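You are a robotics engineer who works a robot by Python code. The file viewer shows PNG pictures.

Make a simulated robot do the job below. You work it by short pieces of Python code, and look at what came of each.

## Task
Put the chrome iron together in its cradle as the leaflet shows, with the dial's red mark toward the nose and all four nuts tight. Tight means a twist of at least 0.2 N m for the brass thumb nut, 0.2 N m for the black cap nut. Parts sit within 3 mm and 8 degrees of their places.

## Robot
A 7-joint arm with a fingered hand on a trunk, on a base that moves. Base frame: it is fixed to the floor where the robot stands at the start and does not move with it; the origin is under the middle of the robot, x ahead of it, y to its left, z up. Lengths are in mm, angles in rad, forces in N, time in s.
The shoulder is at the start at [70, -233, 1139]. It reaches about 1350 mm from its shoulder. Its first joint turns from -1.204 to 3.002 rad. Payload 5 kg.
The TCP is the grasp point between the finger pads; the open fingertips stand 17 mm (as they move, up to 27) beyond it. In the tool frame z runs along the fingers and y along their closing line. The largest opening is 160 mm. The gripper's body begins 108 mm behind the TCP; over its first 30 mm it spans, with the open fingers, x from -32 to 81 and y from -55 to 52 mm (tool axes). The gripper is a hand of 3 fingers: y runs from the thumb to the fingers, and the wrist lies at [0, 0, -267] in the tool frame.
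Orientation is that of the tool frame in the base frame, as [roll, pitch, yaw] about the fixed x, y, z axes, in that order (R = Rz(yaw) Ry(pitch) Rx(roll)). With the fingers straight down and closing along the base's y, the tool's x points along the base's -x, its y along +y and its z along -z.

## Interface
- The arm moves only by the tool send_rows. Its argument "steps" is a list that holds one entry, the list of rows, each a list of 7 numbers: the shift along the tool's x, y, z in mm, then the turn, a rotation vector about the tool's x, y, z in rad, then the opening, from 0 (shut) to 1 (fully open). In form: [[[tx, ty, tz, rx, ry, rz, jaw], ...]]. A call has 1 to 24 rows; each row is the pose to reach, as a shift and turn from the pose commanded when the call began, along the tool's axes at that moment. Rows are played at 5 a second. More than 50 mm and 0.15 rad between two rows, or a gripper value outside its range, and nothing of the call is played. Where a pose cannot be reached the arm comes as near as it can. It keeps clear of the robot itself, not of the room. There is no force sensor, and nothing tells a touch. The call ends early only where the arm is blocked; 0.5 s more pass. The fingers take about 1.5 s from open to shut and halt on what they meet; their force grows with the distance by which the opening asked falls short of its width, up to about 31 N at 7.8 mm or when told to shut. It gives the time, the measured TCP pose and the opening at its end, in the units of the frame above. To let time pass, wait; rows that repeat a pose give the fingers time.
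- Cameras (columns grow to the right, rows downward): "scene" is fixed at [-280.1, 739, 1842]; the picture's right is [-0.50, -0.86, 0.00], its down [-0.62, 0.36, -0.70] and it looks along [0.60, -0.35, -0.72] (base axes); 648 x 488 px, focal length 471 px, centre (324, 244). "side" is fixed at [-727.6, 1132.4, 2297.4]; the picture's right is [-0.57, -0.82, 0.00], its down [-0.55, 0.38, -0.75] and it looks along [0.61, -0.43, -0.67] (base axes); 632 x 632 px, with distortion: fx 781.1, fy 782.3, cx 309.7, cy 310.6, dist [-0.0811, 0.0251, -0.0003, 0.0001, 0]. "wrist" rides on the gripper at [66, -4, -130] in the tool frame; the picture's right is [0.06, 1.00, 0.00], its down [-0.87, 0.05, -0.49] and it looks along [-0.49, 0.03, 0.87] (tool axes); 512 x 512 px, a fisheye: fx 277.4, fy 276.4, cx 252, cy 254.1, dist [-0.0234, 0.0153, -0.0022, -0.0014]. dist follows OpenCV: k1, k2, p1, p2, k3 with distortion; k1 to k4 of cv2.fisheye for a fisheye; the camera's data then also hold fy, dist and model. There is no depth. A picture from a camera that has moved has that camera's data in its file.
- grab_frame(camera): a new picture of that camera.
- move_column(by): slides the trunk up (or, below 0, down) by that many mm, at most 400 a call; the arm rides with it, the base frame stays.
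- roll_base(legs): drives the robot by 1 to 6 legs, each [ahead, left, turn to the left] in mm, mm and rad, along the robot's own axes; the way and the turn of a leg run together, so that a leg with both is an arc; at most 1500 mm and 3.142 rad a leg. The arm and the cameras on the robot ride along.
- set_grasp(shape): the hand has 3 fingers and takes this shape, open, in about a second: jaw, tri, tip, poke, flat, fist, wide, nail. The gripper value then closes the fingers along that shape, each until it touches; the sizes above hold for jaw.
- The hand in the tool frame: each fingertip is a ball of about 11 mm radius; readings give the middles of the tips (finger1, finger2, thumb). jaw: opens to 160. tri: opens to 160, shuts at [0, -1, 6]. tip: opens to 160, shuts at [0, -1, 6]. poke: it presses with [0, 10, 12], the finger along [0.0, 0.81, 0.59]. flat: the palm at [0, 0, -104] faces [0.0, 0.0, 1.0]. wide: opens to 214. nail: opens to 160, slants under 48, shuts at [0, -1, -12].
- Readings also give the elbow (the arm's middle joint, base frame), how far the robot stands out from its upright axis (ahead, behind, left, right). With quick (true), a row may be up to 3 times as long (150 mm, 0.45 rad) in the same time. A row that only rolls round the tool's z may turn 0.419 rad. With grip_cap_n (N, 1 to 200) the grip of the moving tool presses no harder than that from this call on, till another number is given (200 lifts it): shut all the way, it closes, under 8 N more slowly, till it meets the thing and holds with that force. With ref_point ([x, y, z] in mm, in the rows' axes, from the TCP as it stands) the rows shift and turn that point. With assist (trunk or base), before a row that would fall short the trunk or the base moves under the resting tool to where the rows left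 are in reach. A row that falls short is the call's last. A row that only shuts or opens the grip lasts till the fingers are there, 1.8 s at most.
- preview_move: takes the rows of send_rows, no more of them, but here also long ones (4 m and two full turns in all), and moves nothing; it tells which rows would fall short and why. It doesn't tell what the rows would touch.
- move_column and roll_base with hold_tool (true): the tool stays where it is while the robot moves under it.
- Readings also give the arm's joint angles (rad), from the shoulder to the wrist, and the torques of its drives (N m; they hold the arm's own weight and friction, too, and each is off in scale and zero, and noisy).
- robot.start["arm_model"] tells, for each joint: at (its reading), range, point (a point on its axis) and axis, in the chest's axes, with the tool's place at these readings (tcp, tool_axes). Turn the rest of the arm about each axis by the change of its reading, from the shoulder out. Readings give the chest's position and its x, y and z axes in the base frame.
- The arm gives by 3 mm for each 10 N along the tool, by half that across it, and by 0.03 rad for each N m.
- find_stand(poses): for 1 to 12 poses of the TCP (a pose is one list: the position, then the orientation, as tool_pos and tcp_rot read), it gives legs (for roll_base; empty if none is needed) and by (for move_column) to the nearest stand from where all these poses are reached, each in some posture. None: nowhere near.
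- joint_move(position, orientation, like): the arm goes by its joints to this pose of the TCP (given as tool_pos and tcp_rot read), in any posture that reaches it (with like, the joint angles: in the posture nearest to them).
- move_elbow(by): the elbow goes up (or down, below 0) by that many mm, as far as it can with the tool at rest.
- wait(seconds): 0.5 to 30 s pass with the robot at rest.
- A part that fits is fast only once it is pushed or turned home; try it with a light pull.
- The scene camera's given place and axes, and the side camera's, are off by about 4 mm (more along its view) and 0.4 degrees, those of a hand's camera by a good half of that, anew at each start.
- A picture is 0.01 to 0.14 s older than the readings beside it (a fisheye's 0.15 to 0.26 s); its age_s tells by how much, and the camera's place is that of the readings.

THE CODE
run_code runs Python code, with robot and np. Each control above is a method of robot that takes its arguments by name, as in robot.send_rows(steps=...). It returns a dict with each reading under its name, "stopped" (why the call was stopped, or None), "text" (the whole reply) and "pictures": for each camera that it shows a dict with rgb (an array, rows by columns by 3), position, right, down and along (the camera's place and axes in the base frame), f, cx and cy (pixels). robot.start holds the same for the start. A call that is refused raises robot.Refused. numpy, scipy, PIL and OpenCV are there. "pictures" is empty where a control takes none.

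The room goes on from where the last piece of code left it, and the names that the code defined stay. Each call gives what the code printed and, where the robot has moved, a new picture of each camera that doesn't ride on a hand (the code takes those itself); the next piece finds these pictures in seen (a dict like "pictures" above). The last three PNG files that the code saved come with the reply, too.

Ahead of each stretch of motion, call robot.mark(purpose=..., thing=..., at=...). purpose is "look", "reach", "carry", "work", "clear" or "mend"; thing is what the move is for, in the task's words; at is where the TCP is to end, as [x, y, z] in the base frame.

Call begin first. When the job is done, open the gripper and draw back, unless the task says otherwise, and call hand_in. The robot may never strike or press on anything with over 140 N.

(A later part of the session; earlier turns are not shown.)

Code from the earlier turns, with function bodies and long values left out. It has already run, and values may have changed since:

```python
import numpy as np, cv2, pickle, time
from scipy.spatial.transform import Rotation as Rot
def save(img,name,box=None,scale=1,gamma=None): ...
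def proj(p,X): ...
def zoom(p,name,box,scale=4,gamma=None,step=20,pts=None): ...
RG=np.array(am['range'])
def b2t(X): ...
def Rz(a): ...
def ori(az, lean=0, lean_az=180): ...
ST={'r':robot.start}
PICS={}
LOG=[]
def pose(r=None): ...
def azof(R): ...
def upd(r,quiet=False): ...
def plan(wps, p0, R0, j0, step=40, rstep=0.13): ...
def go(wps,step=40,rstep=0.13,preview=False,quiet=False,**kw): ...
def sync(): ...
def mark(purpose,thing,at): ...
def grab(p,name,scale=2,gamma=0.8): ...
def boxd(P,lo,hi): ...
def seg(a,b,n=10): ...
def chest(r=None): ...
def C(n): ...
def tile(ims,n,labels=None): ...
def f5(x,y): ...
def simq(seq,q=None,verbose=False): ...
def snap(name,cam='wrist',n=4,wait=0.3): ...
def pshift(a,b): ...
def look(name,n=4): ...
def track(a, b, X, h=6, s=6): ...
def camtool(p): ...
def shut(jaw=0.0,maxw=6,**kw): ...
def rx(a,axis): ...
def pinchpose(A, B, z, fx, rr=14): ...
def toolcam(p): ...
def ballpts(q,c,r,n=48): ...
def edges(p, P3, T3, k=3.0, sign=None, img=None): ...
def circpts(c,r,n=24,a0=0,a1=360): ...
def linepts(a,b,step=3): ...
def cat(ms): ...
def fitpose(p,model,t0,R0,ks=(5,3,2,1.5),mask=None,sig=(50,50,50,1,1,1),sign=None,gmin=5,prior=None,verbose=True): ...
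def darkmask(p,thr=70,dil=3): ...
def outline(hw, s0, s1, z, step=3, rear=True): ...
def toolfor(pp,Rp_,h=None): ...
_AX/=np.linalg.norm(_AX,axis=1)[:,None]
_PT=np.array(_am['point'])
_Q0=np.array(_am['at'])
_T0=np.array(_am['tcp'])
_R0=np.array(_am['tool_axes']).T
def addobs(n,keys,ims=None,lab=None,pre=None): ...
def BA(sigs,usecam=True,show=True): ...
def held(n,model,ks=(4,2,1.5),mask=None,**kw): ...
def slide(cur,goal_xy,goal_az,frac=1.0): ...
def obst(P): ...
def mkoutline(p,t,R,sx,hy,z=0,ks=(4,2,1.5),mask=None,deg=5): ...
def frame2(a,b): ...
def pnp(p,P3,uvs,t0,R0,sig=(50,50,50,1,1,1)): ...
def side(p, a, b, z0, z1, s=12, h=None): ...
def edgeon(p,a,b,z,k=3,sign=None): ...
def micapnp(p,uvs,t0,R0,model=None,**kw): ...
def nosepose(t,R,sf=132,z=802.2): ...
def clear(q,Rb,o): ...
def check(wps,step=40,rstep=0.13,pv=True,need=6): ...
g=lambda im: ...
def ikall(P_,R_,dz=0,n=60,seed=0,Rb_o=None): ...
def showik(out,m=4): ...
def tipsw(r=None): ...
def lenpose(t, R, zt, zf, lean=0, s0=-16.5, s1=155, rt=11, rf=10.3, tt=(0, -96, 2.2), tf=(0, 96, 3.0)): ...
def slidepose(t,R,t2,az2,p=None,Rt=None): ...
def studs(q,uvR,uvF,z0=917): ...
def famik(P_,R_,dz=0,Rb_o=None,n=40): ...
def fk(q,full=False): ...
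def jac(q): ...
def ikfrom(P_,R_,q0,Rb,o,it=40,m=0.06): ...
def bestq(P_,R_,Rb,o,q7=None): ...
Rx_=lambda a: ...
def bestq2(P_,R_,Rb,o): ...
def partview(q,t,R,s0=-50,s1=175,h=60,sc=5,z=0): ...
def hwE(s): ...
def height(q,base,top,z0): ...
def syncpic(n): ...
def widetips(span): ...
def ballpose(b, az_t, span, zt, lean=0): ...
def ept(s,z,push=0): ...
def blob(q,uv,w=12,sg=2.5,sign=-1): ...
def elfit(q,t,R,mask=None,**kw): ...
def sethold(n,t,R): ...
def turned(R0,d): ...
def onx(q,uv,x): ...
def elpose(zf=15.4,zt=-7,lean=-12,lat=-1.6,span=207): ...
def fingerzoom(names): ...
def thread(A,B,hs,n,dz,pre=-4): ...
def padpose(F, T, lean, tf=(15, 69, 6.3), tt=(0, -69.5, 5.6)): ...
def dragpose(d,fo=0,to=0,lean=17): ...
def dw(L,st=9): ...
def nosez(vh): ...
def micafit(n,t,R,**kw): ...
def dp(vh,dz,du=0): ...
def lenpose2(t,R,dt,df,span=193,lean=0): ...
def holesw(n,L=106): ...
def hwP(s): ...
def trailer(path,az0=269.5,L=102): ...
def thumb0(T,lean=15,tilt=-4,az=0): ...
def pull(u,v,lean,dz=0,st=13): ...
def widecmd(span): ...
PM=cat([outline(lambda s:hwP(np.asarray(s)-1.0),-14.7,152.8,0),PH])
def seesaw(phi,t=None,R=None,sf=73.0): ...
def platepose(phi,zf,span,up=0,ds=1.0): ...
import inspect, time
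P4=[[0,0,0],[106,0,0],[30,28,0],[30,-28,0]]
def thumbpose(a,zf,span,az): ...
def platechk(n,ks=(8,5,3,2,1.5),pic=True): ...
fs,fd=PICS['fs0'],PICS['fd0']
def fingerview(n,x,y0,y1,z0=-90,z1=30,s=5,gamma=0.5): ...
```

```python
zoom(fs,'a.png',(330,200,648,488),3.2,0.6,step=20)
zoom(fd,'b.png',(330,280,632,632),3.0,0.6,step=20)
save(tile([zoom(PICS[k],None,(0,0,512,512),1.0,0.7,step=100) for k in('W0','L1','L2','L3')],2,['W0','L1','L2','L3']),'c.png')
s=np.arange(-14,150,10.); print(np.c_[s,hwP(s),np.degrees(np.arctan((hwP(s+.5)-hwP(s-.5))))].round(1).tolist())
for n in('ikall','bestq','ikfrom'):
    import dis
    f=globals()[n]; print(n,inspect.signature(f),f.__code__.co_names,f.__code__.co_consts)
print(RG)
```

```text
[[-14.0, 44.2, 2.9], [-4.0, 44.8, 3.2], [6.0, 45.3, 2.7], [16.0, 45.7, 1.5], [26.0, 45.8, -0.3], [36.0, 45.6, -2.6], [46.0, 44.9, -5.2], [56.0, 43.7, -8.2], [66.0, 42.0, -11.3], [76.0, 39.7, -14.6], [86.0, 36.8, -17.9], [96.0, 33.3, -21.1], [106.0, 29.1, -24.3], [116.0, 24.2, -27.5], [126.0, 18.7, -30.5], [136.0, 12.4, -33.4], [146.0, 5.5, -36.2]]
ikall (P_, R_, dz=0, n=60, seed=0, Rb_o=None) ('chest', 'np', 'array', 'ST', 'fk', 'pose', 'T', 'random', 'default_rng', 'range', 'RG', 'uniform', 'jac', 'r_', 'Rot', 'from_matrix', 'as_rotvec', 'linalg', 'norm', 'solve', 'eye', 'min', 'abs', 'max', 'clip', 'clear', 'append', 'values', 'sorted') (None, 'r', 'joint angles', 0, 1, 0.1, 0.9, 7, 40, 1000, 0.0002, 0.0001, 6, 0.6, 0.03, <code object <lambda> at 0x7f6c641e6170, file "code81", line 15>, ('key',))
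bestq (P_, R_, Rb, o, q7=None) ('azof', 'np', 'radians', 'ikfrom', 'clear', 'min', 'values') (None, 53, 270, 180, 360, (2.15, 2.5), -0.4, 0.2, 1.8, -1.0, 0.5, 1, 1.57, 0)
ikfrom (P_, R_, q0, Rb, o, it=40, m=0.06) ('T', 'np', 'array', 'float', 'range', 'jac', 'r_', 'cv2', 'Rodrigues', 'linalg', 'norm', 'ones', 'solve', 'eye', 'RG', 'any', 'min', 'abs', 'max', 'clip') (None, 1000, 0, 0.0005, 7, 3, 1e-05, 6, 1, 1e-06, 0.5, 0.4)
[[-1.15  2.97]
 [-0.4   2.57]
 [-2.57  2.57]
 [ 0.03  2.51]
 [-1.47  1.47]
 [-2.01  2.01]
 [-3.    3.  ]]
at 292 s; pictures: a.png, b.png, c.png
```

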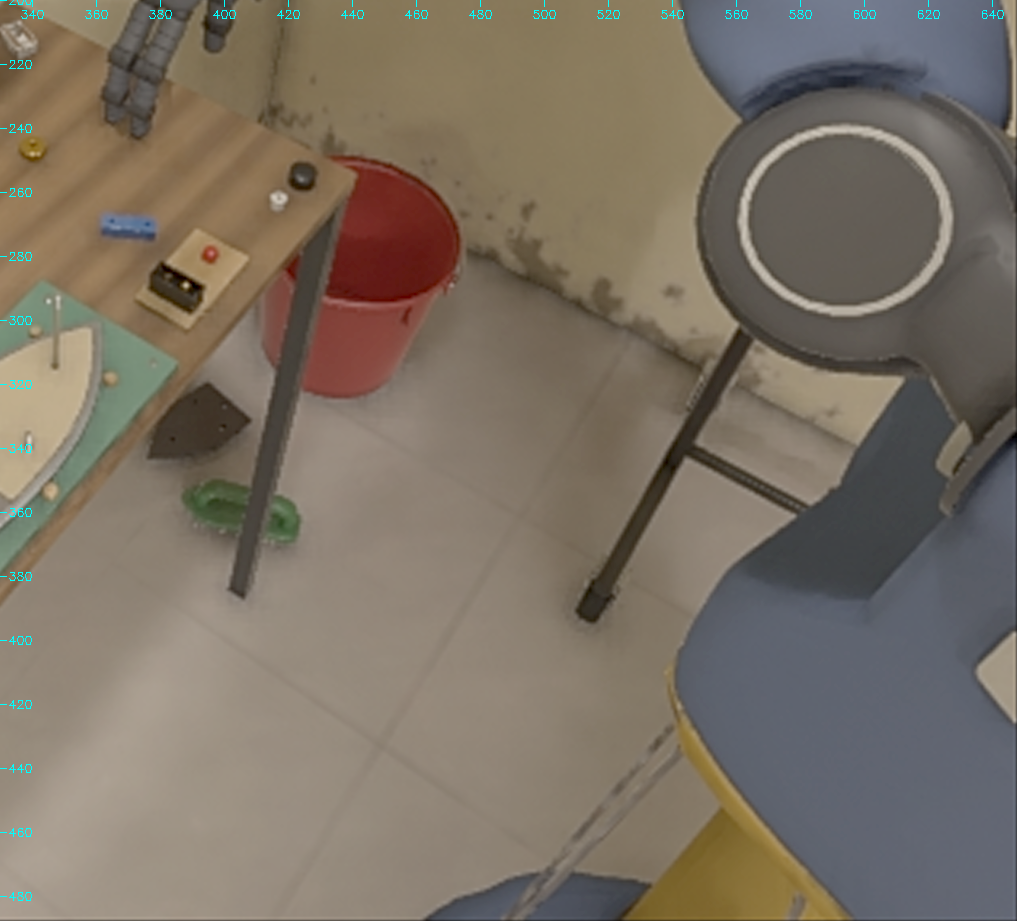

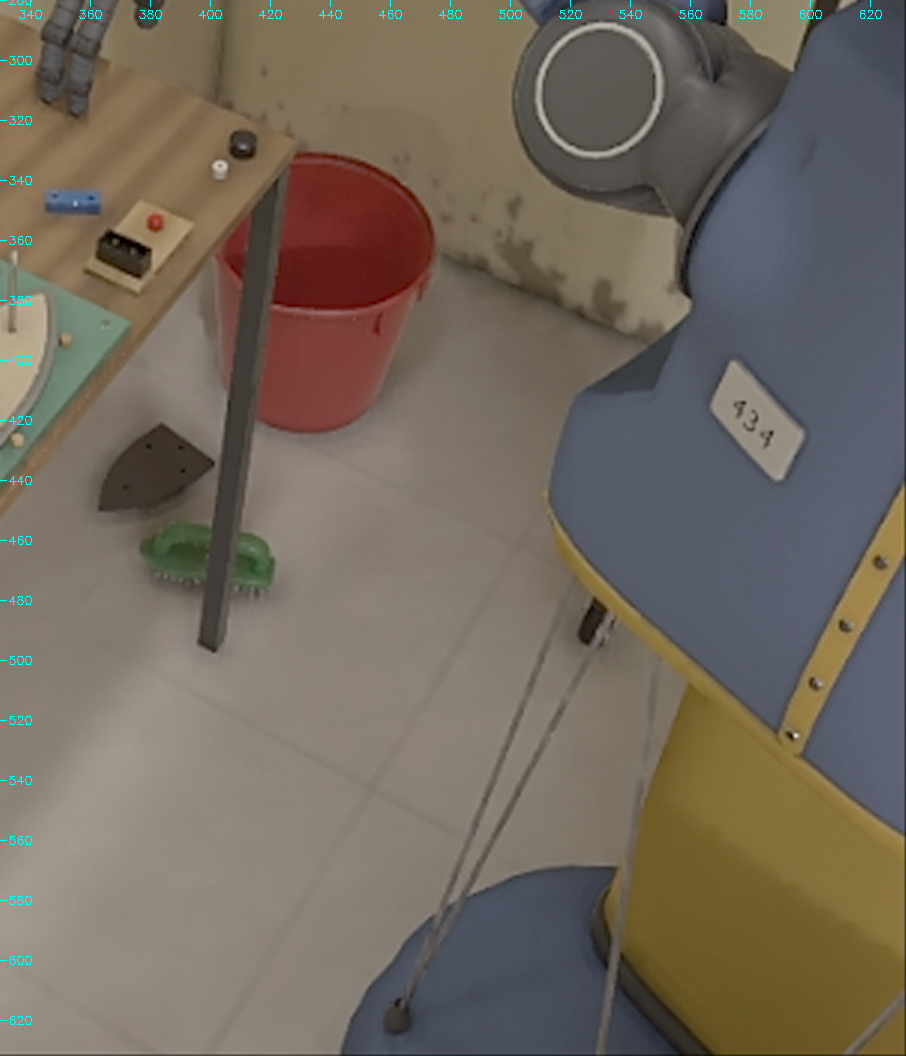

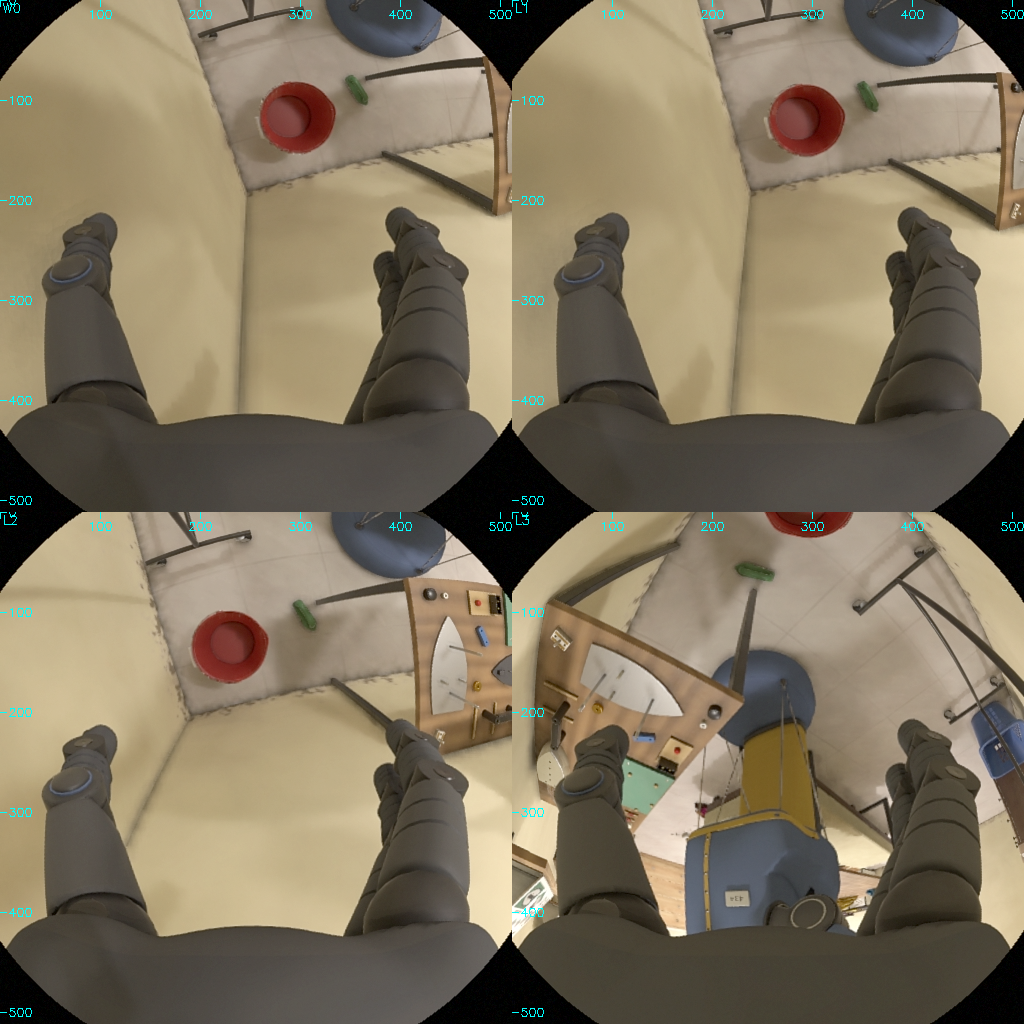

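```python
src='''
def segd(P,a,b):
    a=np.array(a,float); b=np.array(b,float); t=np.clip(((P-a)@(b-a))/((b-a)@(b-a)),0,1); return np.linalg.norm(P-a-t[...,None]*(b-a),axis=-1)
def obst2(P):
    o={}
    o['table']=boxd(P,[349,-194,772],[768,643,799])
    o['leg']=np.minimum.reduce([boxd(P,[u_-16,v_-16,0],[u_+16,v_+16,780]) for u_ in(364,752) for v_ in(-178,627)])
    rr=np.hypot(P[:,0]-465,P[:,1]+620); zz=np.clip(P[:,2],0,245); o['bucket']=np.hypot(np.maximum(rr-(108+zz*40/245),0),P[:,2]-zz)
    o['brush']=segd(P,[350,-285,35],[465,-242,35])-42
    o['rack']=np.minimum(boxd(P,[-25,-870,0],[20,-425,100]),boxd(P,[-1100,-665,0],[15,-625,1700]))
    o['wall']=np.minimum(765-P[:,0],P[:,1]+912)
    o['shelf']=boxd(P,[558,-40,1121],[770,482,1141])
    return o
def body(q,Rb,o):
    p,R,ps,ax=fk(q,True); ps=ps@Rb.T+o; p=Rb@p+o; R=Rb@R
    P=[seg(ps[1],ps[3],9),seg(ps[3],ps[4],8),seg(ps[4],ps[5],3),seg(ps[5],p-R[:,2]*190,3),np.array([[0,0,-140],[0,22,-130],[0,-22,-130],[55,0,-125]])@R.T+p]
    r=np.r_[np.linspace(88,60,9),np.linspace(56,46,8),[48,44,44],[44,36,34],[36,35,35,30]]
    return np.vstack(P),r,ps,p,R
def clear2(q,Rb,o,base=None):
    P,r,ps,p,R=body(q,Rb,o); c={k:(v-r).min() for k,v in obst2(P).items()}; c['floor']=(P[:,2]-r).min()
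    rr=np.hypot(P[6:,0]-o[0],P[6:,1]-o[1]); c['self']=(np.minimum(np.hypot(np.maximum(rr-285,0),np.maximum(P[6:,2]-300,0)),np.hypot(np.maximum(rr-200,0),np.maximum(P[6:,2]-o[2]-150,0)))-r[6:]).min()
    return c,ps
def stand(x,y,h,z): return Rz(h),np.array([x,y,z],float)
def sim2(seq,q,Rb,o):
    q=np.array(q,float); out=[]
    for s_ in seq:
        P_,R_=s_[:2]; oo=o+[0,0,s_[3]] if len(s_)>3 else o
        pc=Rb.T@(P_-oo); Rc=Rb.T@R_
        for it in range(8):
            p,R,J=jac(q); e=np.r_[(pc-p)/1000,cv2.Rodrigues(Rc@R.T)[0].ravel()]*(0.4 if it<4 else 1)
            w=np.ones(7)
            for k in range(3):
                dq=w*(J.T@np.linalg.solve((J*w)@J.T+1e-6*np.eye(6),e))
                bad=((q+dq>RG[:,1]-.022)&(dq>0))|((q+dq<RG[:,0]+.022)&(dq<0))
                if not (bad&(w>0.5)).any(): break
                w[bad]=1e-6
            m=abs(dq).max()
            if m>0.3: dq*=0.3/m
            q=np.clip(q+dq,RG[:,0]+.02,RG[:,1]-.02)
        p,R=fk(q); c,ps=clear2(q,Rb,oo); out.append((q.copy(),c,ps,np.linalg.norm(p-pc)+200*np.linalg.norm(cv2.Rodrigues(Rc@R.T)[0])))
    return out
def rep(out,lab=''):
    cm={k:int(min(o[1][k] for o in out)) for k in out[0][1]}; Q=np.array([o[0] for o in out]); mg=np.minimum(Q-RG[:,0],RG[:,1]-Q).min(0)
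    print(lab,'q',out[-1][0],'elb',out[-1][2][3].round(),'err %.1f'%max(o[3] for o in out),{k:v for k,v in cm.items() if v<90},'margin %.2f j%d'%(mg.min(),mg.argmin()+1))
    return min(cm.values()),max(o[3] for o in out)
def chest2():
    Rb,o=chest(); p,R=fk(np.array(ST['r']['joint angles'])); return Rb,o+pose()[0]-(Rb@p+o)
def check2(wps,step=40,rstep=0.13,pv=True,need=15):
    Rb,o=chest2(); out=sim2(plan(wps,ST['cp'],ST['cR'],ST['jaw'],min(step,20),min(rstep,.1)),ST['r']['joint angles'],Rb,o); c,e=rep(out,'sim')
    if c<need: print('   NOT CLEAR'); return False
    return 'every row' in go(wps,step,rstep,preview=True)['text'] if pv else True
def horiz(az,down=0):
    # tool z points to azimuth az, tipped down by 'down' degrees; camera up
    a=np.radians(az); d=np.radians(down); z=np.array([np.cos(a)*np.cos(d),np.sin(a)*np.cos(d),-np.sin(d)]); x=np.array([np.cos(a)*np.sin(d),np.sin(a)*np.sin(d),np.cos(d)])
    return np.c_[x,np.cross(z,x),z]
'''
open('lib10.py','w').write(src); exec(src)
Rb,o=chest2(); q0=np.array(ST['r']['joint angles']); print(o,azof(Rb))
p0,R0=pose()
seq=plan([([540,-260,850],None,None),([535,-375,850],ori(77),None)],p0,R0,0,20,.1)
out=sim2(seq,q0,Rb,o); rep(out,'out')
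seq=[(np.array([535,-375,850.-d]),ori(77),0,-d) for d in np.linspace(0,680,18)]+[(np.array([535,-375,170.-d]),ori(77),0,-680) for d in np.linspace(0,152,6)]
out=sim2(seq,out[-1][0],Rb,o); rep(out,'down'); qpick=out[-1][0]
o2=o+[0,0,-680]
for P in([170,-250],[190,-100],[200,50]):
  for az in(90,60,120):
    w=[([535,-375,130],None,None),([260,-375,130],None,None),(P+[130],ori(az),None),(P+[20],None,None),(P+[71],horiz(az),None)]
    out=sim2(plan(w,np.array([535,-375,18.]),ori(77),0,25,.12),qpick,Rb,o2); rep(out,'%s %d A'%(P,az))
    d=np.array([np.cos(np.radians(az)),np.sin(np.radians(az)),0])
    w=[(np.array(P+[71])-d*50,None,None),(np.array(P+[230])-d*30,ori(az),None),(np.array(P+[230]),ori(az+90),None),(np.array(P+[230])+d*30,ori(az+180),None),(np.array(P+[71])+d*50,horiz(az+180),None),(P+[71],None,None)]
    out=sim2(plan(w,np.array(P+[71.]),horiz(az),0,25,.12),out[-1][0],Rb,o2); rep(out,'      B')
```

```text
[-265.46  170.64 1292.14] 69.47039706784925
out q [ 1.    2.44 -2.06  1.61 -0.68  0.39  2.25] elb [ 210. -315. 1496.] err 0.0 {} margin 0.13 j2
down q [ 1.24  2.32 -2.32  1.48 -0.59  0.29  2.24] elb [ 252. -327.  702.] err 0.0 {'table': 81, 'leg': 81, 'bucket': 69, 'brush': 85} margin 0.13 j2
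[170, -250] 90 A q [ 1.62  2.55 -2.55  1.4  -1.4   1.67  0.74] elb [ 124. -386.  558.] err 206.9 {'leg': 23, 'bucket': -18, 'brush': 26, 'floor': 78} margin 0.02 j2
      B q [-1.13  1.7  -0.56  2.2  -1.45 -0.28  0.57] elb [516.  12. 605.] err 348.5 {'table': -63, 'leg': 10, 'bucket': -35, 'brush': 49} margin 0.02 j1
[170, -250] 60 A q [ 1.4   2.55 -2.55  1.81  1.01  0.9   2.95] elb [ 124. -387.  655.] err 482.7 {'leg': -35, 'bucket': 58} margin 0.02 j2
      B q [ 0.76  1.31 -2.39  1.9  -1.36  0.29  0.54] elb [507.  55. 471.] err 522.2 {'table': -63, 'leg': -35, 'floor': 27} margin 0.02 j2
[170, -250] 120 A q [ 1.54  2.5  -2.55  1.66 -1.45  1.36  0.66] elb [ 147. -382.  591.] err 184.1 {'leg': 56, 'bucket': 10, 'brush': 54, 'floor': 82} margin 0.02 j2
      B q [ 1.48  2.55 -2.55  2.26 -0.51 -1.99 -1.62] elb [ 123. -389.  618.] err 302.8 {'table': 89, 'leg': -11, 'bucket': 0, 'brush': 76} margin 0.02 j2
[190, -100] 90 A q [-1.13  0.64 -0.29  1.32  1.45  1.24  2.97] elb [ 136. -334.  383.] err 144.5 {'table': -63, 'leg': -53, 'bucket': 58, 'brush': 77, 'rack': 88, 'floor': -99} margin 0.02 j1
      B q [-1.13  2.04 -0.28  2.37 -1.45  0.11  0.64] elb [528. 196. 683.] err 261.1 {'table': -67, 'leg': -54, 'brush': 78, 'rack': 75, 'floor': -104} margin 0.02 j1
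[190, -100] 60 A q [-0.04  1.44 -1.82  2.05  1.45 -0.01  2.56] elb [484. -53. 504.] err 468.5 {'table': -63, 'leg': -33, 'bucket': 58, 'floor': 26} margin 0.02 j4
      B q [-1.13  1.8  -0.24  2.16 -1.45  0.42  0.57] elb [528.  75. 629.] err 486.2 {'table': -67, 'leg': -55, 'rack': 77, 'floor': -138, 'self': 72} margin 0.02 j1
[190, -100] 120 A q [-1.13  1.13 -0.78  1.53  1.45  1.25  2.62] elb [ 356. -234.  474.] err 87.3 {'table': -63, 'leg': -53, 'bucket': 58, 'brush': -22, 'floor': -10} margin 0.02 j1
      B q [-1.13  2.3  -0.36  2.49 -1.45 -0.21  0.67] elb [492. 325. 736.] err 397.5 {'table': -63, 'leg': -47, 'brush': -32, 'floor': -40} margin 0.02 j1
[200, 50] 90 A q [-1.13  1.05 -0.72  1.78  1.45  0.81  2.53] elb [ 326. -256.  458.] err 86.6 {'table': -64, 'leg': -54, 'bucket': 58, 'floor': -6} margin 0.02 j1
      B q [-1.13  2.53 -0.01  2.4  -1.26  0.6   0.72] elb [424. 445. 775.] err 278.3 {'table': -64, 'leg': -54, 'floor': -31} margin 0.02 j1
[200, 50] 60 A q [-1.13  0.76 -0.59  1.89  1.45  0.57  2.41] elb [ 189. -322.  403.] err 115.1 {'table': -63, 'leg': -55, 'bucket': 58, 'floor': -23, 'self': 89} margin 0.02 j1
      B q [-1.13  2.29 -0.15  2.23 -1.12  0.82  0.71] elb [491. 329. 735.] err 207.8 {'table': -63, 'leg': -54, 'floor': -44, 'self': 57} margin 0.02 j1
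[200, 50] 120 A q [-1.11  1.31 -0.8   1.69  1.44  1.1   2.61] elb [ 422. -169.  510.] err 86.6 {'table': -64, 'leg': -50, 'bucket': 58, 'brush': 10, 'floor': 26} margin 0.02 j4
      B q [-1.13  2.55 -0.03  2.49 -1.45  0.19  0.68] elb [420. 449. 777.] err 357.5 {'table': -67, 'leg': -53, 'brush': -20, 'floor': 6} margin 0.02 j1
at 292 s; pictures: none, as the robot has not moved
```

```python
def iksols(P_,R_,Rb,o,n=14,seed=0):
    rng=np.random.default_rng(seed); out=[]
    for i in range(n):
        q=RG[:,0]+(RG[:,1]-RG[:,0])*rng.uniform(.1,.9,7)
        pc=Rb.T@(P_-o); Rc=Rb.T@R_; ok=False
        for it in range(45):
            p,R,J=jac(q); e=np.r_[(pc-p)/1000,cv2.Rodrigues(Rc@R.T)[0].ravel()]
            if np.linalg.norm(e)<5e-4: ok=True; break
            w=np.ones(7)
            for k in range(3):
                dq=w*(J.T@np.linalg.solve((J*w)@J.T+1e-4*np.eye(6),e))
                bad=((q+dq>RG[:,1]-.1)&(dq>0))|((q+dq<RG[:,0]+.1)&(dq<0))
                if not (bad&(w>0.5)).any(): break
                w[bad]=1e-6
            dq*=min(1,0.5/abs(dq).max()); q=np.clip(q+dq,RG[:,0]+.1,RG[:,1]-.1)
        if ok:
            c,ps=clear2(q,Rb,o); cc=dict(c); cc['floor']+=40; cc['table']+=20; out.append((min(cc.values()),q,ps,c))
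    return sorted(out,key=lambda x:-x[0])
t0=time.time()
for P,z,tz in(([520,-90],872,1292),([520,-90],872,1000),([190,-200],73,620),([190,100],73,620)):
    for az in range(0,360,30):
        s=iksols(np.array(P+[z],float),horiz(az),Rb,np.array([o[0],o[1],tz]),n=10)
        if s and s[0][0]>0: print(P,tz,az,len(s),int(s[0][0]),s[0][1],s[0][2][3].round())
print(time.time()-t0)
```

```text
[520, -90] 1292 60 1 57 [-0.93  0.1   1.41  1.68 -0.92  0.81  2.08] [ -94. -292.  953.]
[520, -90] 1292 240 2 47 [1.32 0.46 2.24 1.62 0.05 1.15 0.65] [ 393.  496. 1148.]
[520, -90] 1292 270 3 49 [0.93 0.04 1.88 1.88 0.52 0.57 0.86] [178. 547. 948.]
[520, -90] 1292 300 2 49 [ 1.02 -0.03  2.23  2.13 -0.21  0.06  0.81] [147. 587. 981.]
[520, -90] 1292 330 1 56 [ 0.66 -0.16  2.26  2.24 -0.56 -0.31  1.28] [ 28. 477. 836.]
[520, -90] 1000 240 3 49 [1.49 0.33 1.76 1.89 0.09 1.07 0.25] [357. 560. 953.]
[520, -90] 1000 270 1 49 [ 1.82  0.27  2.06  2.18 -0.55  0.42  0.11] [ 322.  577. 1116.]
[190, -200] 620 210 1 0 [0.75 0.45 2.34 1.69 1.22 0.82 1.49] [332. 359. 241.]
[190, -200] 620 270 1 16 [ 0.76 -0.23  2.38  2.11  0.35  0.29  1.29] [ -0. 528. 202.]
[190, 100] 620 150 1 40 [2.27 1.6  2.33 1.78 0.62 1.32 2.06] [491. -59. 572.]
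8.637086153030396
at 292 s; pictures: none, as the robot has not moved
```

```python
t0=time.time(); res={}
for (bx,by,h) in ((-265,170,20),(-265,170,-20),(-265,170,45),(-265,-50,20),(-265,-50,60)):
  for P,z,tz in(([520,-90],872,1200),([190,-150],73,620)):
    row=[]
    for az in range(0,360,30):
        s=iksols(np.array(P+[z],float),horiz(az,3),Rz(h),np.array([bx,by,tz],float),n=8)
        if s and s[0][0]>10: row.append('%d:%d'%(az,s[0][0])); res[bx,by,h,z,az]=s
    print(bx,by,h,P,' '.join(row))
print(time.time()-t0)
```

```text
-265 170 20 [520, -90] 30:64 60:24 90:49
-265 170 20 [190, -150] 90:30
-265 170 -20 [520, -90] 30:64
-265 170 -20 [190, -150] 30:82
-265 170 45 [520, -90] 30:64 60:64 240:62 270:63
-265 170 45 [190, -150] 240:83
-265 -50 20 [520, -90] 
-265 -50 20 [190, -150] 
-265 -50 60 [520, -90] 240:63 270:63
-265 -50 60 [190, -150] 120:10
16.172410488128662
at 292 s; pictures: none, as the robot has not moved
```

```python
src='''
_K=np.array([[[0,-a[2],a[1]],[a[2],0,-a[0]],[-a[1],a[0],0]] for a in _AX]); _K2=_K@_K
def fkb(Q):
    n=len(Q); R=np.tile(np.eye(3),(n,1,1)); t=np.zeros((n,3)); ps=np.zeros((n,7,3)); ax=np.zeros((n,7,3))
    for i in range(7):
        ps[:,i]=R@_PT[i]+t; ax[:,i]=R@_AX[i]; d=(Q[:,i]-_Q0[i])[:,None,None]
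        Ri=np.eye(3)+np.sin(d)*_K[i]+(1-np.cos(d))*_K2[i]
        t=np.einsum('nij,nj->ni',R,_PT[i]-Ri@_PT[i])+t; R=R@Ri
    return R@_T0+t,R@_R0,ps,ax
def ikb(pc,Rc,Q,m=0.08,it=45):
    Q=Q.copy()
    for k in range(it):
        p,R,ps,ax=fkb(Q); e=np.c_[(pc-p)/500,Rot.from_matrix(Rc@R.transpose(0,2,1)).as_rotvec()]
        J=np.concatenate([np.cross(ax,p[:,None]-ps)/500,ax],2).transpose(0,2,1); w=np.ones_like(Q)
        for j in range(2):
            Jw=J*w[:,None]; dq=np.einsum('nji,nj->ni',Jw,np.linalg.solve(Jw@J.transpose(0,2,1)+1e-3*np.eye(6),e[...,None])[...,0])
            w[((Q+dq>RG[:,1]-m)&(dq>0))|((Q+dq<RG[:,0]+m)&(dq<0))]=1e-5
        dq*=np.minimum(1,0.6/np.maximum(abs(dq).max(1),1e-9))[:,None]; Q=np.clip(Q+dq,RG[:,0]+m,RG[:,1]-m)
    return Q,np.linalg.norm(e,axis=1)
def clearb(Q,Rb,o):
    p,R,ps,ax=fkb(Q); ps=ps@Rb.T+o; p=p@Rb.T+o; R=Rb@R
    sg=lambda a,b,n:a[:,None]+np.linspace(0,1,n)[None,:,None]*(b-a)[:,None]
    P=np.concatenate([sg(ps[:,1],ps[:,3],9),sg(ps[:,3],ps[:,4],8),sg(ps[:,4],ps[:,5],3),sg(ps[:,5],p-R[:,:,2]*190,3),np.einsum('nij,kj->nki',R,np.array([[0,0,-140],[0,22,-130],[0,-22,-130],[55,0,-125.]]))+p[:,None]],1)
    r=np.r_[np.linspace(88,60,9),np.linspace(56,46,8),[48,44,44],[44,36,34],[36,35,35,30]]
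    c={k:(v.reshape(len(Q),-1)-r).min(1) for k,v in obst2(P.reshape(-1,3)).items()}; c['floor']=(P[...,2]-r).min(1)
    rr=np.hypot(P[:,6:,0]-o[0],P[:,6:,1]-o[1]); c['self']=(np.minimum(np.hypot(np.maximum(rr-285,0),np.maximum(P[:,6:,2]-300,0)),np.hypot(np.maximum(rr-200,0),np.maximum(P[:,6:,2]-o[2]-150,0)))-r[6:]).min(1)
    return c,ps
def iksols(P_,R_,Rb,o,n=120,seed=0,m=0.08):
    rng=np.random.default_rng(seed); Q=RG[:,0]+(RG[:,1]-RG[:,0])*rng.uniform(.05,.95,(n,7))
    Q,e=ikb(Rb.T@(np.array(P_,float)-o),Rb.T@R_,Q,m); Q=Q[e<2e-3]
    if not len(Q): return []
    c,ps=clearb(Q,Rb,o); cc=dict(c); cc['floor']=c['floor']+40; cc['table']=c['table']+20; cm=np.min(list(cc.values()),0); mg=np.minimum(Q-RG[:,0],RG[:,1]-Q).min(1)
    sc=np.minimum(cm,60)+100*np.minimum(mg,0.4)*(cm>10)
    return [(cm[i],Q[i],ps[i],mg[i]) for i in np.argsort(-sc)]
'''
open('lib11.py','w').write(src); exec(src)
t0=time.time(); res={}
for (bx,by,h) in ((-265,170,69),(-265,170,45),(-265,170,20),(-265,170,-10),(-265,-50,20),(-265,-50,60)):
  for P,z,tz in(([520,-90],872,1200),([190,-150],73,620)):
    row=[]
    for az in range(0,360,30):
        s=iksols(np.array(P+[z],float),horiz(az,3),Rz(h),np.array([bx,by,tz],float))
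        if s and s[0][0]>10: row.append('%d:%d/%.1f'%(az,s[0][0],s[0][3])); res[bx,by,h,z,az]=s
    print(bx,by,h,P,' '.join(row))
print(time.time()-t0)
```

```text
-265 170 69 [520, -90] 0:64/0.2 30:64/0.2 60:64/0.3 90:68/0.1 120:64/0.2 240:63/0.5 270:63/0.4 300:57/0.2 330:64/0.1
-265 170 69 [190, -150] 210:32/0.2 240:82/0.4 270:60/0.1
-265 170 45 [520, -90] 0:64/0.1 30:64/0.3 60:64/0.4 90:68/0.4 120:64/0.3 240:63/0.3 270:63/0.2 300:63/0.1 330:64/0.1
-265 170 45 [190, -150] 30:42/0.1 120:10/0.2 210:32/0.4 240:82/0.2
-265 170 20 [520, -90] 0:64/0.2 30:60/0.3 60:64/0.6 90:67/0.6 120:64/0.4 330:60/0.2
-265 170 20 [190, -150] 30:74/0.2 90:59/0.4 120:10/0.6 210:32/0.2
-265 170 -10 [520, -90] 0:64/0.4 30:64/0.5 60:64/0.5 90:68/0.4 120:64/0.2 330:64/0.2
-265 170 -10 [190, -150] 30:82/0.4 90:53/0.2 120:10/0.4
-265 -50 20 [520, -90] 0:64/0.2 30:64/0.3 60:64/0.4 90:51/0.3 120:64/0.4
-265 -50 20 [190, -150] 90:47/0.1 120:10/0.7
-265 -50 60 [520, -90] 60:64/0.4 90:60/0.3 120:64/0.4 240:63/0.4 270:63/0.2 300:63/0.1
-265 -50 60 [190, -150] 90:68/0.1 120:10/0.3 210:32/0.2 240:82/0.2
11.368946075439453
at 292 s; pictures: none, as the robot has not moved
```

```python
def fam(s,k=5):
    out=[]
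    for x in s:
        if x[0]>15 and all(np.linalg.norm(x[1]-y[1])>0.9 for y in out): out.append(x)
    return out[:k]
for h in(69.5,45):
  for tz in(1000,1300,1500):
    for az in(30,60,90,120,210,240,270,300):
        for x in fam(iksols(np.array([530,-80,872.]),horiz(az,2),Rz(h),np.array([o[0],o[1],tz]),n=200),3): print(h,tz,az,int(x[0]),'%.2f'%x[3],x[1],x[2][3].round())
```

```text
69.5 1000 30 61 0.22 [-0.54  0.16  2.11  2.29 -1.22  0.04  2.75] [ -16. -169.  540.]
69.5 1000 30 61 0.10 [-1.05 -0.02  1.69  2.31 -0.52  0.11  2.83] [-175. -315.  725.]
69.5 1000 60 62 0.28 [-0.87  0.23  1.94  1.97 -1.16  0.63  2.56] [ -21. -298.  664.]
69.5 1000 120 57 0.13 [ 1.29  2.44 -1.84  1.49 -0.29  1.88  2.39] [ 199. -352. 1103.]
69.5 1000 240 57 0.65 [ 1.68  0.38  1.91  1.87 -0.31  1.08  0.07] [ 373.  543. 1050.]
69.5 1000 240 56 0.65 [1.36 0.32 1.62 1.86 0.49 1.07 0.45] [351. 554. 895.]
69.5 1000 240 34 0.41 [ 1.98  0.55  2.16  1.82 -1.04  0.97 -0.26] [ 420.  446. 1172.]
69.5 1000 270 58 0.36 [ 2.02  0.37  2.18  2.15 -0.82  0.41  0.02] [ 352.  512. 1208.]
69.5 1000 270 58 0.35 [1.36 0.11 1.69 2.17 0.2  0.47 0.26] [254. 625. 885.]
69.5 1300 30 61 0.23 [-0.92 -0.12  1.24  2.   -0.31  0.32  2.32] [-211. -248.  951.]
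69.5 1300 60 62 0.34 [-0.81  0.11  1.53  1.66 -1.13  0.69  1.99] [ -72. -256.  917.]
69.5 1300 240 57 0.53 [1.16 0.39 2.04 1.56 0.7  1.1  1.05] [ 363.  495. 1087.]
69.5 1300 240 23 0.25 [ 1.37  0.5   2.32  1.59 -0.13  1.15  0.55] [ 410.  486. 1186.]
69.5 1300 240 35 0.09 [0.87 0.35 1.74 1.45 1.38 0.88 1.4 ] [324. 438. 970.]
69.5 1300 270 58 0.43 [1.16 0.14 2.13 1.88 0.12 0.61 0.69] [ 248.  582. 1066.]
69.5 1300 270 58 0.41 [0.8  0.01 1.72 1.85 0.79 0.52 0.96] [154. 510. 907.]
69.5 1300 300 58 0.36 [ 1.02 -0.04  2.2   2.11 -0.15  0.06  0.8 ] [142. 589. 991.]
69.5 1500 30 61 0.31 [-0.84 -0.05  1.    1.64 -0.15  0.55  2.15] [-165. -229. 1112.]
69.5 1500 60 62 0.37 [-0.78  0.21  1.23  1.25 -1.09  0.85  1.63] [ -18. -249. 1108.]
69.5 1500 60 62 0.12 [-1.03  0.29  0.81  1.37 -0.25  1.04  2.17] [  -7. -325. 1205.]
69.5 1500 90 64 0.22 [-0.83  0.61  0.41  0.79  1.22  1.76 -2.79] [ 176. -254. 1171.]
69.5 1500 90 64 0.21 [-0.94  0.88  0.22  0.78 -1.25  1.8   1.04] [ 293. -245. 1268.]
69.5 1500 90 64 0.13 [-1.02  0.66  0.36  0.99  0.63  1.56  2.85] [ 182. -301. 1245.]
69.5 1500 270 58 0.40 [0.87 0.13 2.16 1.51 0.39 0.76 1.07] [ 213.  503. 1133.]
69.5 1500 270 58 0.42 [0.59 0.04 1.73 1.43 1.04 0.57 1.43] [ 139.  419. 1036.]
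69.5 1500 300 58 0.29 [ 0.75 -0.11  2.18  1.75 -0.01  0.34  1.03] [  72.  507. 1076.]
45 1000 30 61 0.13 [-0.2   0.37  1.59  2.39 -1.34 -0.17  2.78] [  42. -187.  504.]
45 1000 30 61 0.11 [-0.92  0.45  1.35  2.4  -0.5  -0.12  2.83] [-134. -411.  698.]
45 1000 30 61 0.10 [ 1.37  2.46 -1.94  2.4   0.44 -0.12  2.91] [ -79. -502. 1070.]
45 1000 60 62 0.33 [-0.7   0.57  1.47  2.09 -1.01  0.49  2.67] [ -22. -384.  653.]
45 1000 60 62 0.09 [ 1.71  2.47 -1.82  2.12 -0.08  0.59  2.91] [ -83. -502.  937.]
45 1000 90 64 0.31 [ 1.83  2.26 -1.77  1.81 -0.53  1.17  2.64] [  42. -490.  911.]
45 1000 90 64 0.27 [-0.89  0.87  1.38  1.75 -1.2   1.04  2.32] [  82. -444.  785.]
45 1000 90 64 0.24 [ 2.27  2.28 -1.76  1.74 -1.22  1.03  2.31] [  85. -441.  780.]
45 1000 120 57 0.29 [ 1.33  1.97 -1.66  1.57 -0.14  1.72  2.69] [ 190. -447. 1045.]
45 1000 120 57 0.25 [ 1.71  1.97 -1.99  1.53  0.7   1.76 -2.72] [ 188. -449.  962.]
45 1000 120 57 0.22 [ 0.93  1.93 -1.35  1.52 -0.82  1.78  1.95] [ 235. -413. 1107.]
45 1000 240 57 0.24 [ 1.35 -0.16  1.43  1.75  0.83  1.21  0.7 ] [294. 479. 884.]
45 1000 240 57 0.22 [ 1.58 -0.18  1.81  1.79  0.01  1.27  0.24] [ 293.  496. 1001.]
45 1000 240 40 0.32 [ 1.76 -0.08  2.13  1.76 -0.71  1.23 -0.17] [ 326.  459. 1088.]
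45 1000 270 57 0.19 [ 1.91 -0.21  2.3   2.06 -0.69  0.63  0.  ] [ 254.  496. 1164.]
45 1000 300 56 0.13 [ 1.98 -0.23  2.44  2.36 -0.8  -0.04  0.17] [ 234.  495. 1198.]
45 1000 300 21 0.16 [ 0.6  -0.24  0.71  2.36  1.01 -0.06  0.36] [106. 369. 564.]
45 1300 30 61 0.45 [-0.63  0.11  1.04  2.07 -0.57  0.12  2.18] [-207. -230.  841.]
45 1300 30 61 0.09 [-1.07  0.5   0.63  2.08  0.21  0.15  2.42] [-140. -436. 1042.]
45 1300 60 62 0.46 [-0.65  0.4   1.1   1.78 -1.    0.56  2.09] [ -86. -325.  889.]
45 1300 60 62 0.14 [-1.01  0.6   0.82  1.82 -0.31  0.7   2.37] [ -75. -444. 1044.]
45 1300 60 62 0.14 [ 1.97  2.42 -2.43  1.83  0.03  0.71  2.52] [ -36. -475. 1118.]
45 1300 90 64 0.32 [-0.84  0.88  0.81  1.44 -1.14  1.11  1.78] [  99. -427. 1059.]
45 1300 90 64 0.25 [ 2.34  2.27 -2.32  1.43 -1.22  1.08  1.73] [ 100. -420. 1046.]
45 1300 90 64 0.14 [ 2.05  2.17 -2.42  1.53 -0.47  1.23  2.2 ] [ 105. -459. 1143.]
45 1300 120 57 0.21 [-0.92  1.54  0.05  1.21 -0.76  1.79  1.55] [ 349. -332. 1267.]
45 1300 120 57 0.20 [-0.14  1.56 -0.75  1.2  -0.81  1.81  1.48] [ 356. -324. 1269.]
45 1300 120 57 0.19 [ 0.55  1.56 -1.45  1.2  -0.83  1.82  1.45] [ 358. -322. 1270.]
45 1300 240 53 0.37 [ 1.21 -0.03  1.81  1.41  1.08  1.22  1.38] [ 328.  412. 1099.]
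45 1300 240 44 0.31 [ 1.43  0.01  2.25  1.5  -0.14  1.32  0.55] [ 357.  423. 1200.]
45 1300 270 58 0.21 [ 1.43 -0.19  2.33  1.78 -0.42  0.76  0.43] [ 275.  498. 1199.]
45 1300 270 58 0.17 [ 0.58 -0.23  0.99  1.7   1.3   0.5   1.17] [102. 352. 850.]
45 1300 300 58 0.12 [ 1.38 -0.28  2.43  2.04 -0.65  0.17  0.55] [ 225.  525. 1172.]
45 1500 30 61 0.53 [-0.6   0.13  0.82  1.7  -0.42  0.38  1.95] [-192. -222. 1031.]
45 1500 30 61 0.31 [-0.84  0.46  0.38  1.71  0.27  0.4   2.3 ] [-116. -374. 1144.]
45 1500 30 61 0.29 [-0.84  1.01 -0.33  1.63  1.14  0.12  2.71] [ 130. -421. 1270.]
45 1500 60 62 0.49 [-0.66  0.49  0.72  1.42 -0.76  0.78  1.86] [ -47. -342. 1105.]
45 1500 60 62 0.30 [-0.85  0.69  0.4   1.47 -0.04  0.88  2.29] [  -2. -414. 1198.]
45 1500 60 62 0.26 [-0.9   0.95  0.    1.43  0.69  0.8   2.73] [ 101. -431. 1269.]
45 1500 90 64 0.54 [-0.61  1.01  0.13  1.09 -0.71  1.37  1.75] [ 185. -381. 1242.]
45 1500 90 64 0.46 [-0.68  1.05 -0.07  1.15  0.28  1.38  2.54] [ 184. -392. 1263.]
45 1500 90 64 0.14 [-0.4   1.05 -0.54  0.91  1.33  1.34 -2.85] [ 221. -342. 1219.]
45 1500 120 57 0.17 [ 0.04  1.21 -0.97  0.83  0.    1.84  2.17] [ 329. -286. 1279.]
45 1500 120 57 0.10 [ 0.36  1.22 -1.41  0.77 -0.5   1.9   1.62] [ 368. -247. 1292.]
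45 1500 240 27 0.09 [ 1.17  0.15  2.47  1.1  -0.4   1.44  0.5 ] [ 369.  333. 1261.]
45 1500 270 58 0.26 [ 1.12 -0.15  2.29  1.43 -0.25  0.94  0.66] [ 254.  442. 1237.]
45 1500 270 58 0.20 [ 0.62 -0.2   1.28  1.29  1.23  0.65  1.56] [ 128.  344. 1055.]
45 1500 300 58 0.14 [ 1.08 -0.25  2.42  1.66 -0.65  0.38  0.61] [ 198.  469. 1218.]
at 292 s; pictures: none, as the robot has not moved
```

```python
sync()
w=[([543,-235,850],turned(ST['cR'],-25) if False else ori(155),widecmd(140)),([537,-368,860],ori(77.5),None)]
mark('mend','pressure plate',[538,-362,18])
if check2(w,40,0.3):
    go(w,40,0.14,grip_cap_n=200)
    Rb,o=chest2(); qn=np.array(ST['r']['joint angles'])
    for d in range(0,690,85):
        c,ps=clear2(qn,Rb,o-[0,0,d]); print(d,{k:int(v) for k,v in c.items() if v<130})
    look('f1'); q=C('f1'); grab(q,'a.png',1.6,0.8)
```

```text
sim q [ 0.97  2.44 -2.05  1.63 -0.66  0.4   2.27] elb [ 213. -308. 1507.] err 0.0 {} margin 0.13 j2
7 rows: every row is in reach
t 295.3 p [ 536.   -366.32  861.  ] az 77.06 z [0.005, 0.003, -1.0] open 114.8 stop None
   q [0.986, 2.452, -2.046, 1.634, -0.672, 0.386, 2.264] elb [ 202. -308. 1510.] chest z 1297.2 tq [-30.77, 25.21, 11.59, -8.89, 0.15, 0.08, 0.07]
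   meas-cmd [-1.    1.68  1.  ] [ 0.17 -0.31 -0.44]
0 {}
85 {'table': 127}
170 {'table': 90}
255 {'table': 95}
340 {'table': 113}
425 {'table': 94, 'leg': 122}
510 {'table': 85, 'leg': 91}
595 {'table': 78, 'leg': 78}
680 {'table': 87, 'leg': 78, 'bucket': 97}
at 296 s; pictures: scene, side, a.png
```

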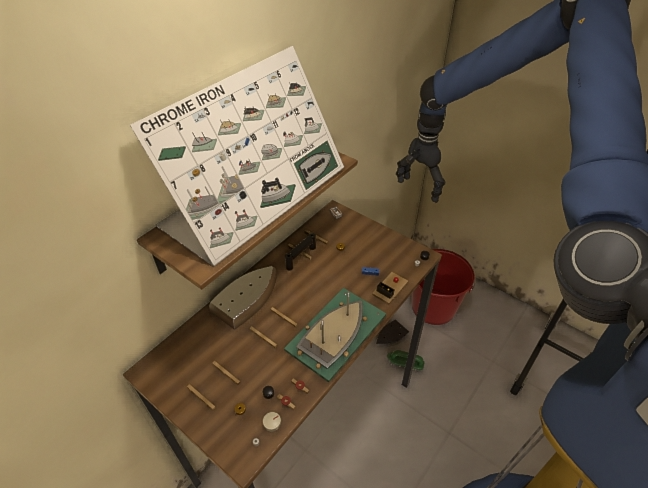

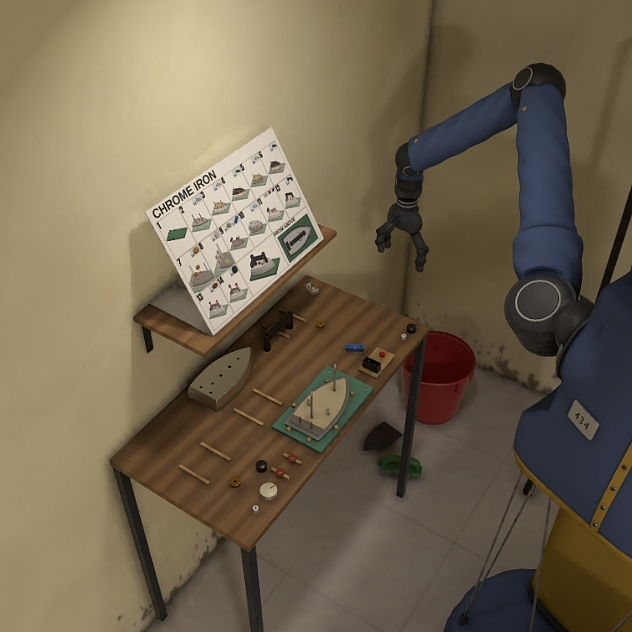

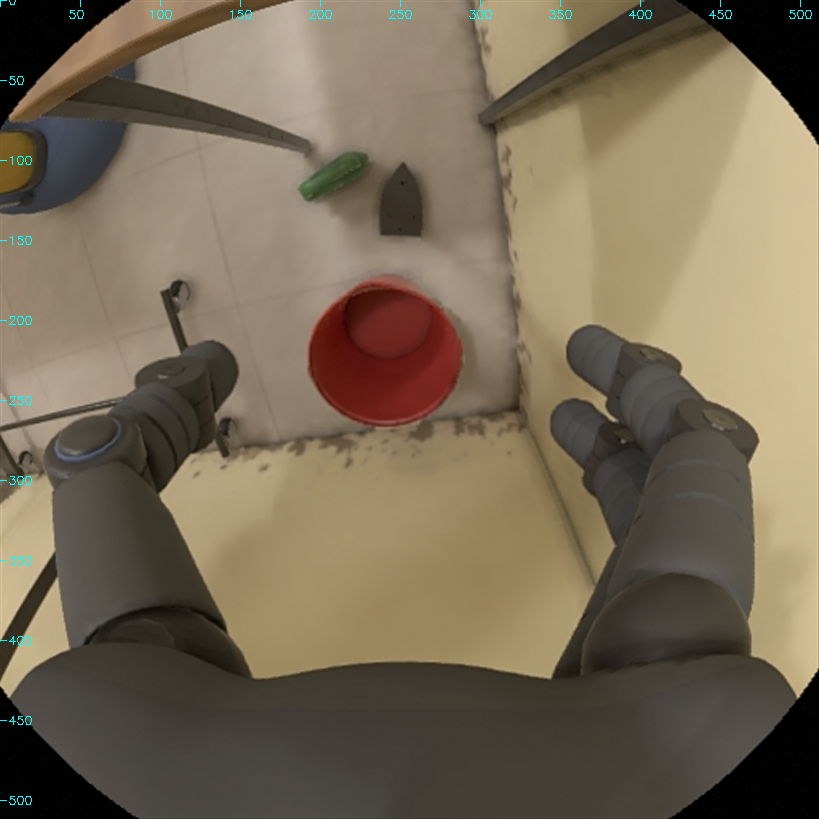

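```python
def column(by):
    r=upd(robot.move_column(by=float(by))); ST['cp']=ST['cp']+[0,0,by]; return r
r=column(-380)
if not r['stopped']: r=column(-280)
Rb,o=chest2(); c,ps=clear2(np.array(ST['r']['joint angles']),Rb,o); print({k:int(v) for k,v in c.items()},r['trunk travel left (down, up)'])
look('f2'); q=C('f2'); grab(q,'a.png',2,0.7)
```

```text
t 300.9 p [ 537.41 -366.01  481.5 ] az 77.29 z [0.003, 0.003, -1.0] open 114.8 stop None
   q [0.981, 2.449, -2.046, 1.628, -0.668, 0.393, 2.264] elb [ 203. -304. 1133.] chest z 916.9 tq [-28.25, 25.3, 10.48, -8.86, -0.02, -0.05, 0.17]
t 305.0 p [ 535.26 -366.03  200.4 ] az 77.29 z [0.005, 0.003, -1.0] open 114.8 stop None
   q [0.979, 2.447, -2.044, 1.625, -0.668, 0.396, 2.262] elb [ 206. -305.  849.] chest z 634.7 tq [-28.3, 25.63, 10.91, -8.71, 0.14, -0.18, 0.19]
{'table': 82, 'leg': 75, 'bucket': 107, 'brush': 238, 'rack': 307, 'wall': 174, 'shelf': 463, 'floor': 295, 'self': 286} [-27.0, 913.0]
at 305 s; pictures: scene, side, a.png
```

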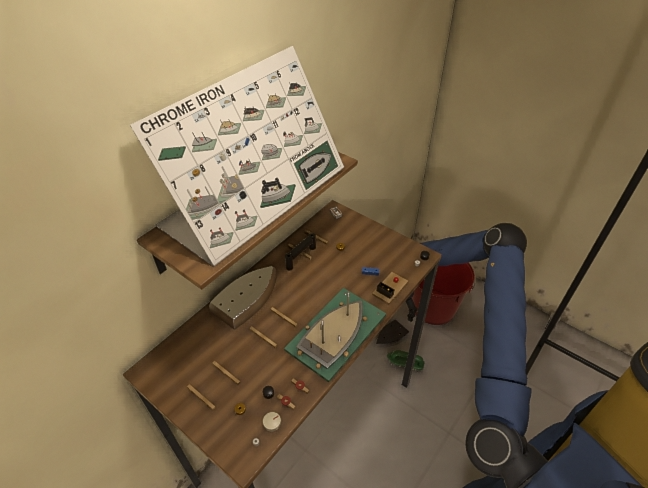

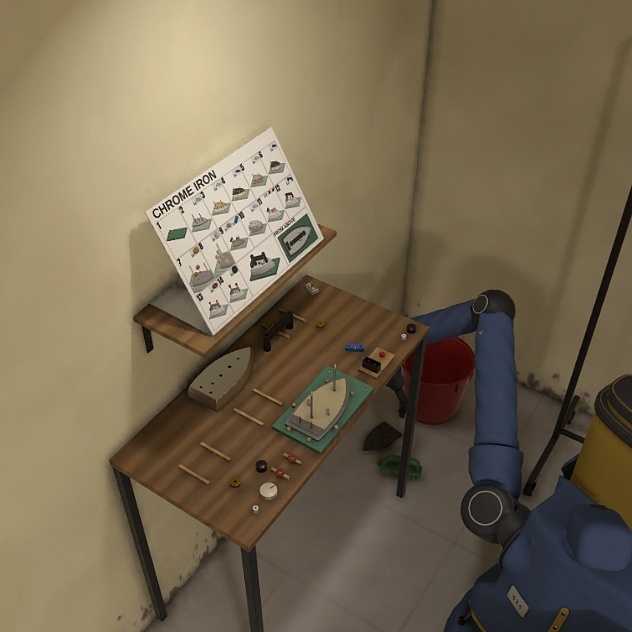

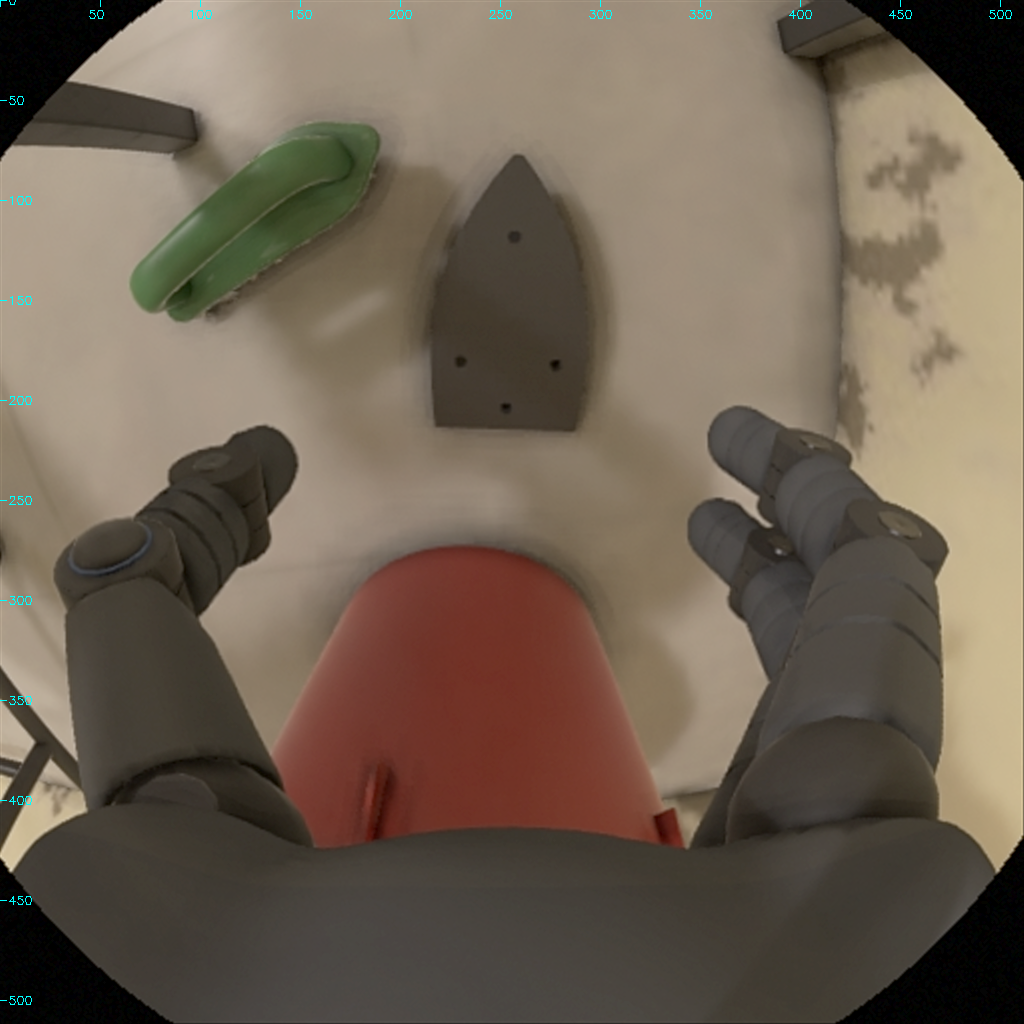

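```python
t,R=pnp(q,P4,[(252.7,203.8),(257,118.3),(230,180.5),(277.5,182.3)],np.array([528.,-413,8]),Rz(77.5),sig=(50,50,50,1,1,1))
t,R=fitpose(q,PM,t,R,ks=(3,2,1.5))
c=t+R@[52,0,0]; syncpic('f2')
w=[([c[0],c[1],70],ori(azof(R)),widecmd(135))]
if check2(w):
    go(w,30); look('f3'); q=C('f3'); t,R=fitpose(q,PM,t,R,ks=(6,4,2,1.5)); zoom(q,'a.png',(130,40,390,320),3.5,0.6,pts=proj(q,PM[0]@R.T+t))
    print((np.array([[-14.7,44,0],[-14.7,-44,0],[57.3,0,-15.7],[83.8,0,-15.7],[119,0,-17.2],[152,0,0]])@R.T+t))
```

```text
fit n 196/218 med 0.20 px [ 532.1  -408.38    9.88] rpy [-0.23 -8.68 78.56]
sim q [ 1.17  2.32 -2.25  1.52 -0.6   0.31  2.25] elb [ 252. -316.  749.] err 0.0 {'table': 81, 'leg': 74, 'bucket': 85} margin 0.14 j2
4 rows: every row is in reach
t 306.9 p [ 541.82 -359.89   69.2 ] az 78.15 z [-0.005, -0.005, -1.0] open 111.8 stop None
   q [1.173, 2.321, -2.251, 1.518, -0.604, 0.302, 2.248] elb [ 251. -313.  756.] chest z 634.7 tq [-28.6, 19.14, 10.57, -6.88, 0.13, -0.08, 0.17]
   meas-cmd [-0.47 -1.89 -0.8 ] [-0.3   0.27 -0.41]
   fit n 194/218 med 0.20 px [ 531.34 -409.28    9.22] rpy [-0.16 -7.4  78.37]
[[ 485.31 -414.68    7.21]
 [ 571.49 -432.45    7.46]
 [ 543.24 -351.66    1.03]
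 [ 548.54 -325.92    4.45]
 [ 555.62 -291.54    7.49]
 [ 561.72 -261.64   28.8 ]]
at 307 s; pictures: scene, side, a.png
```

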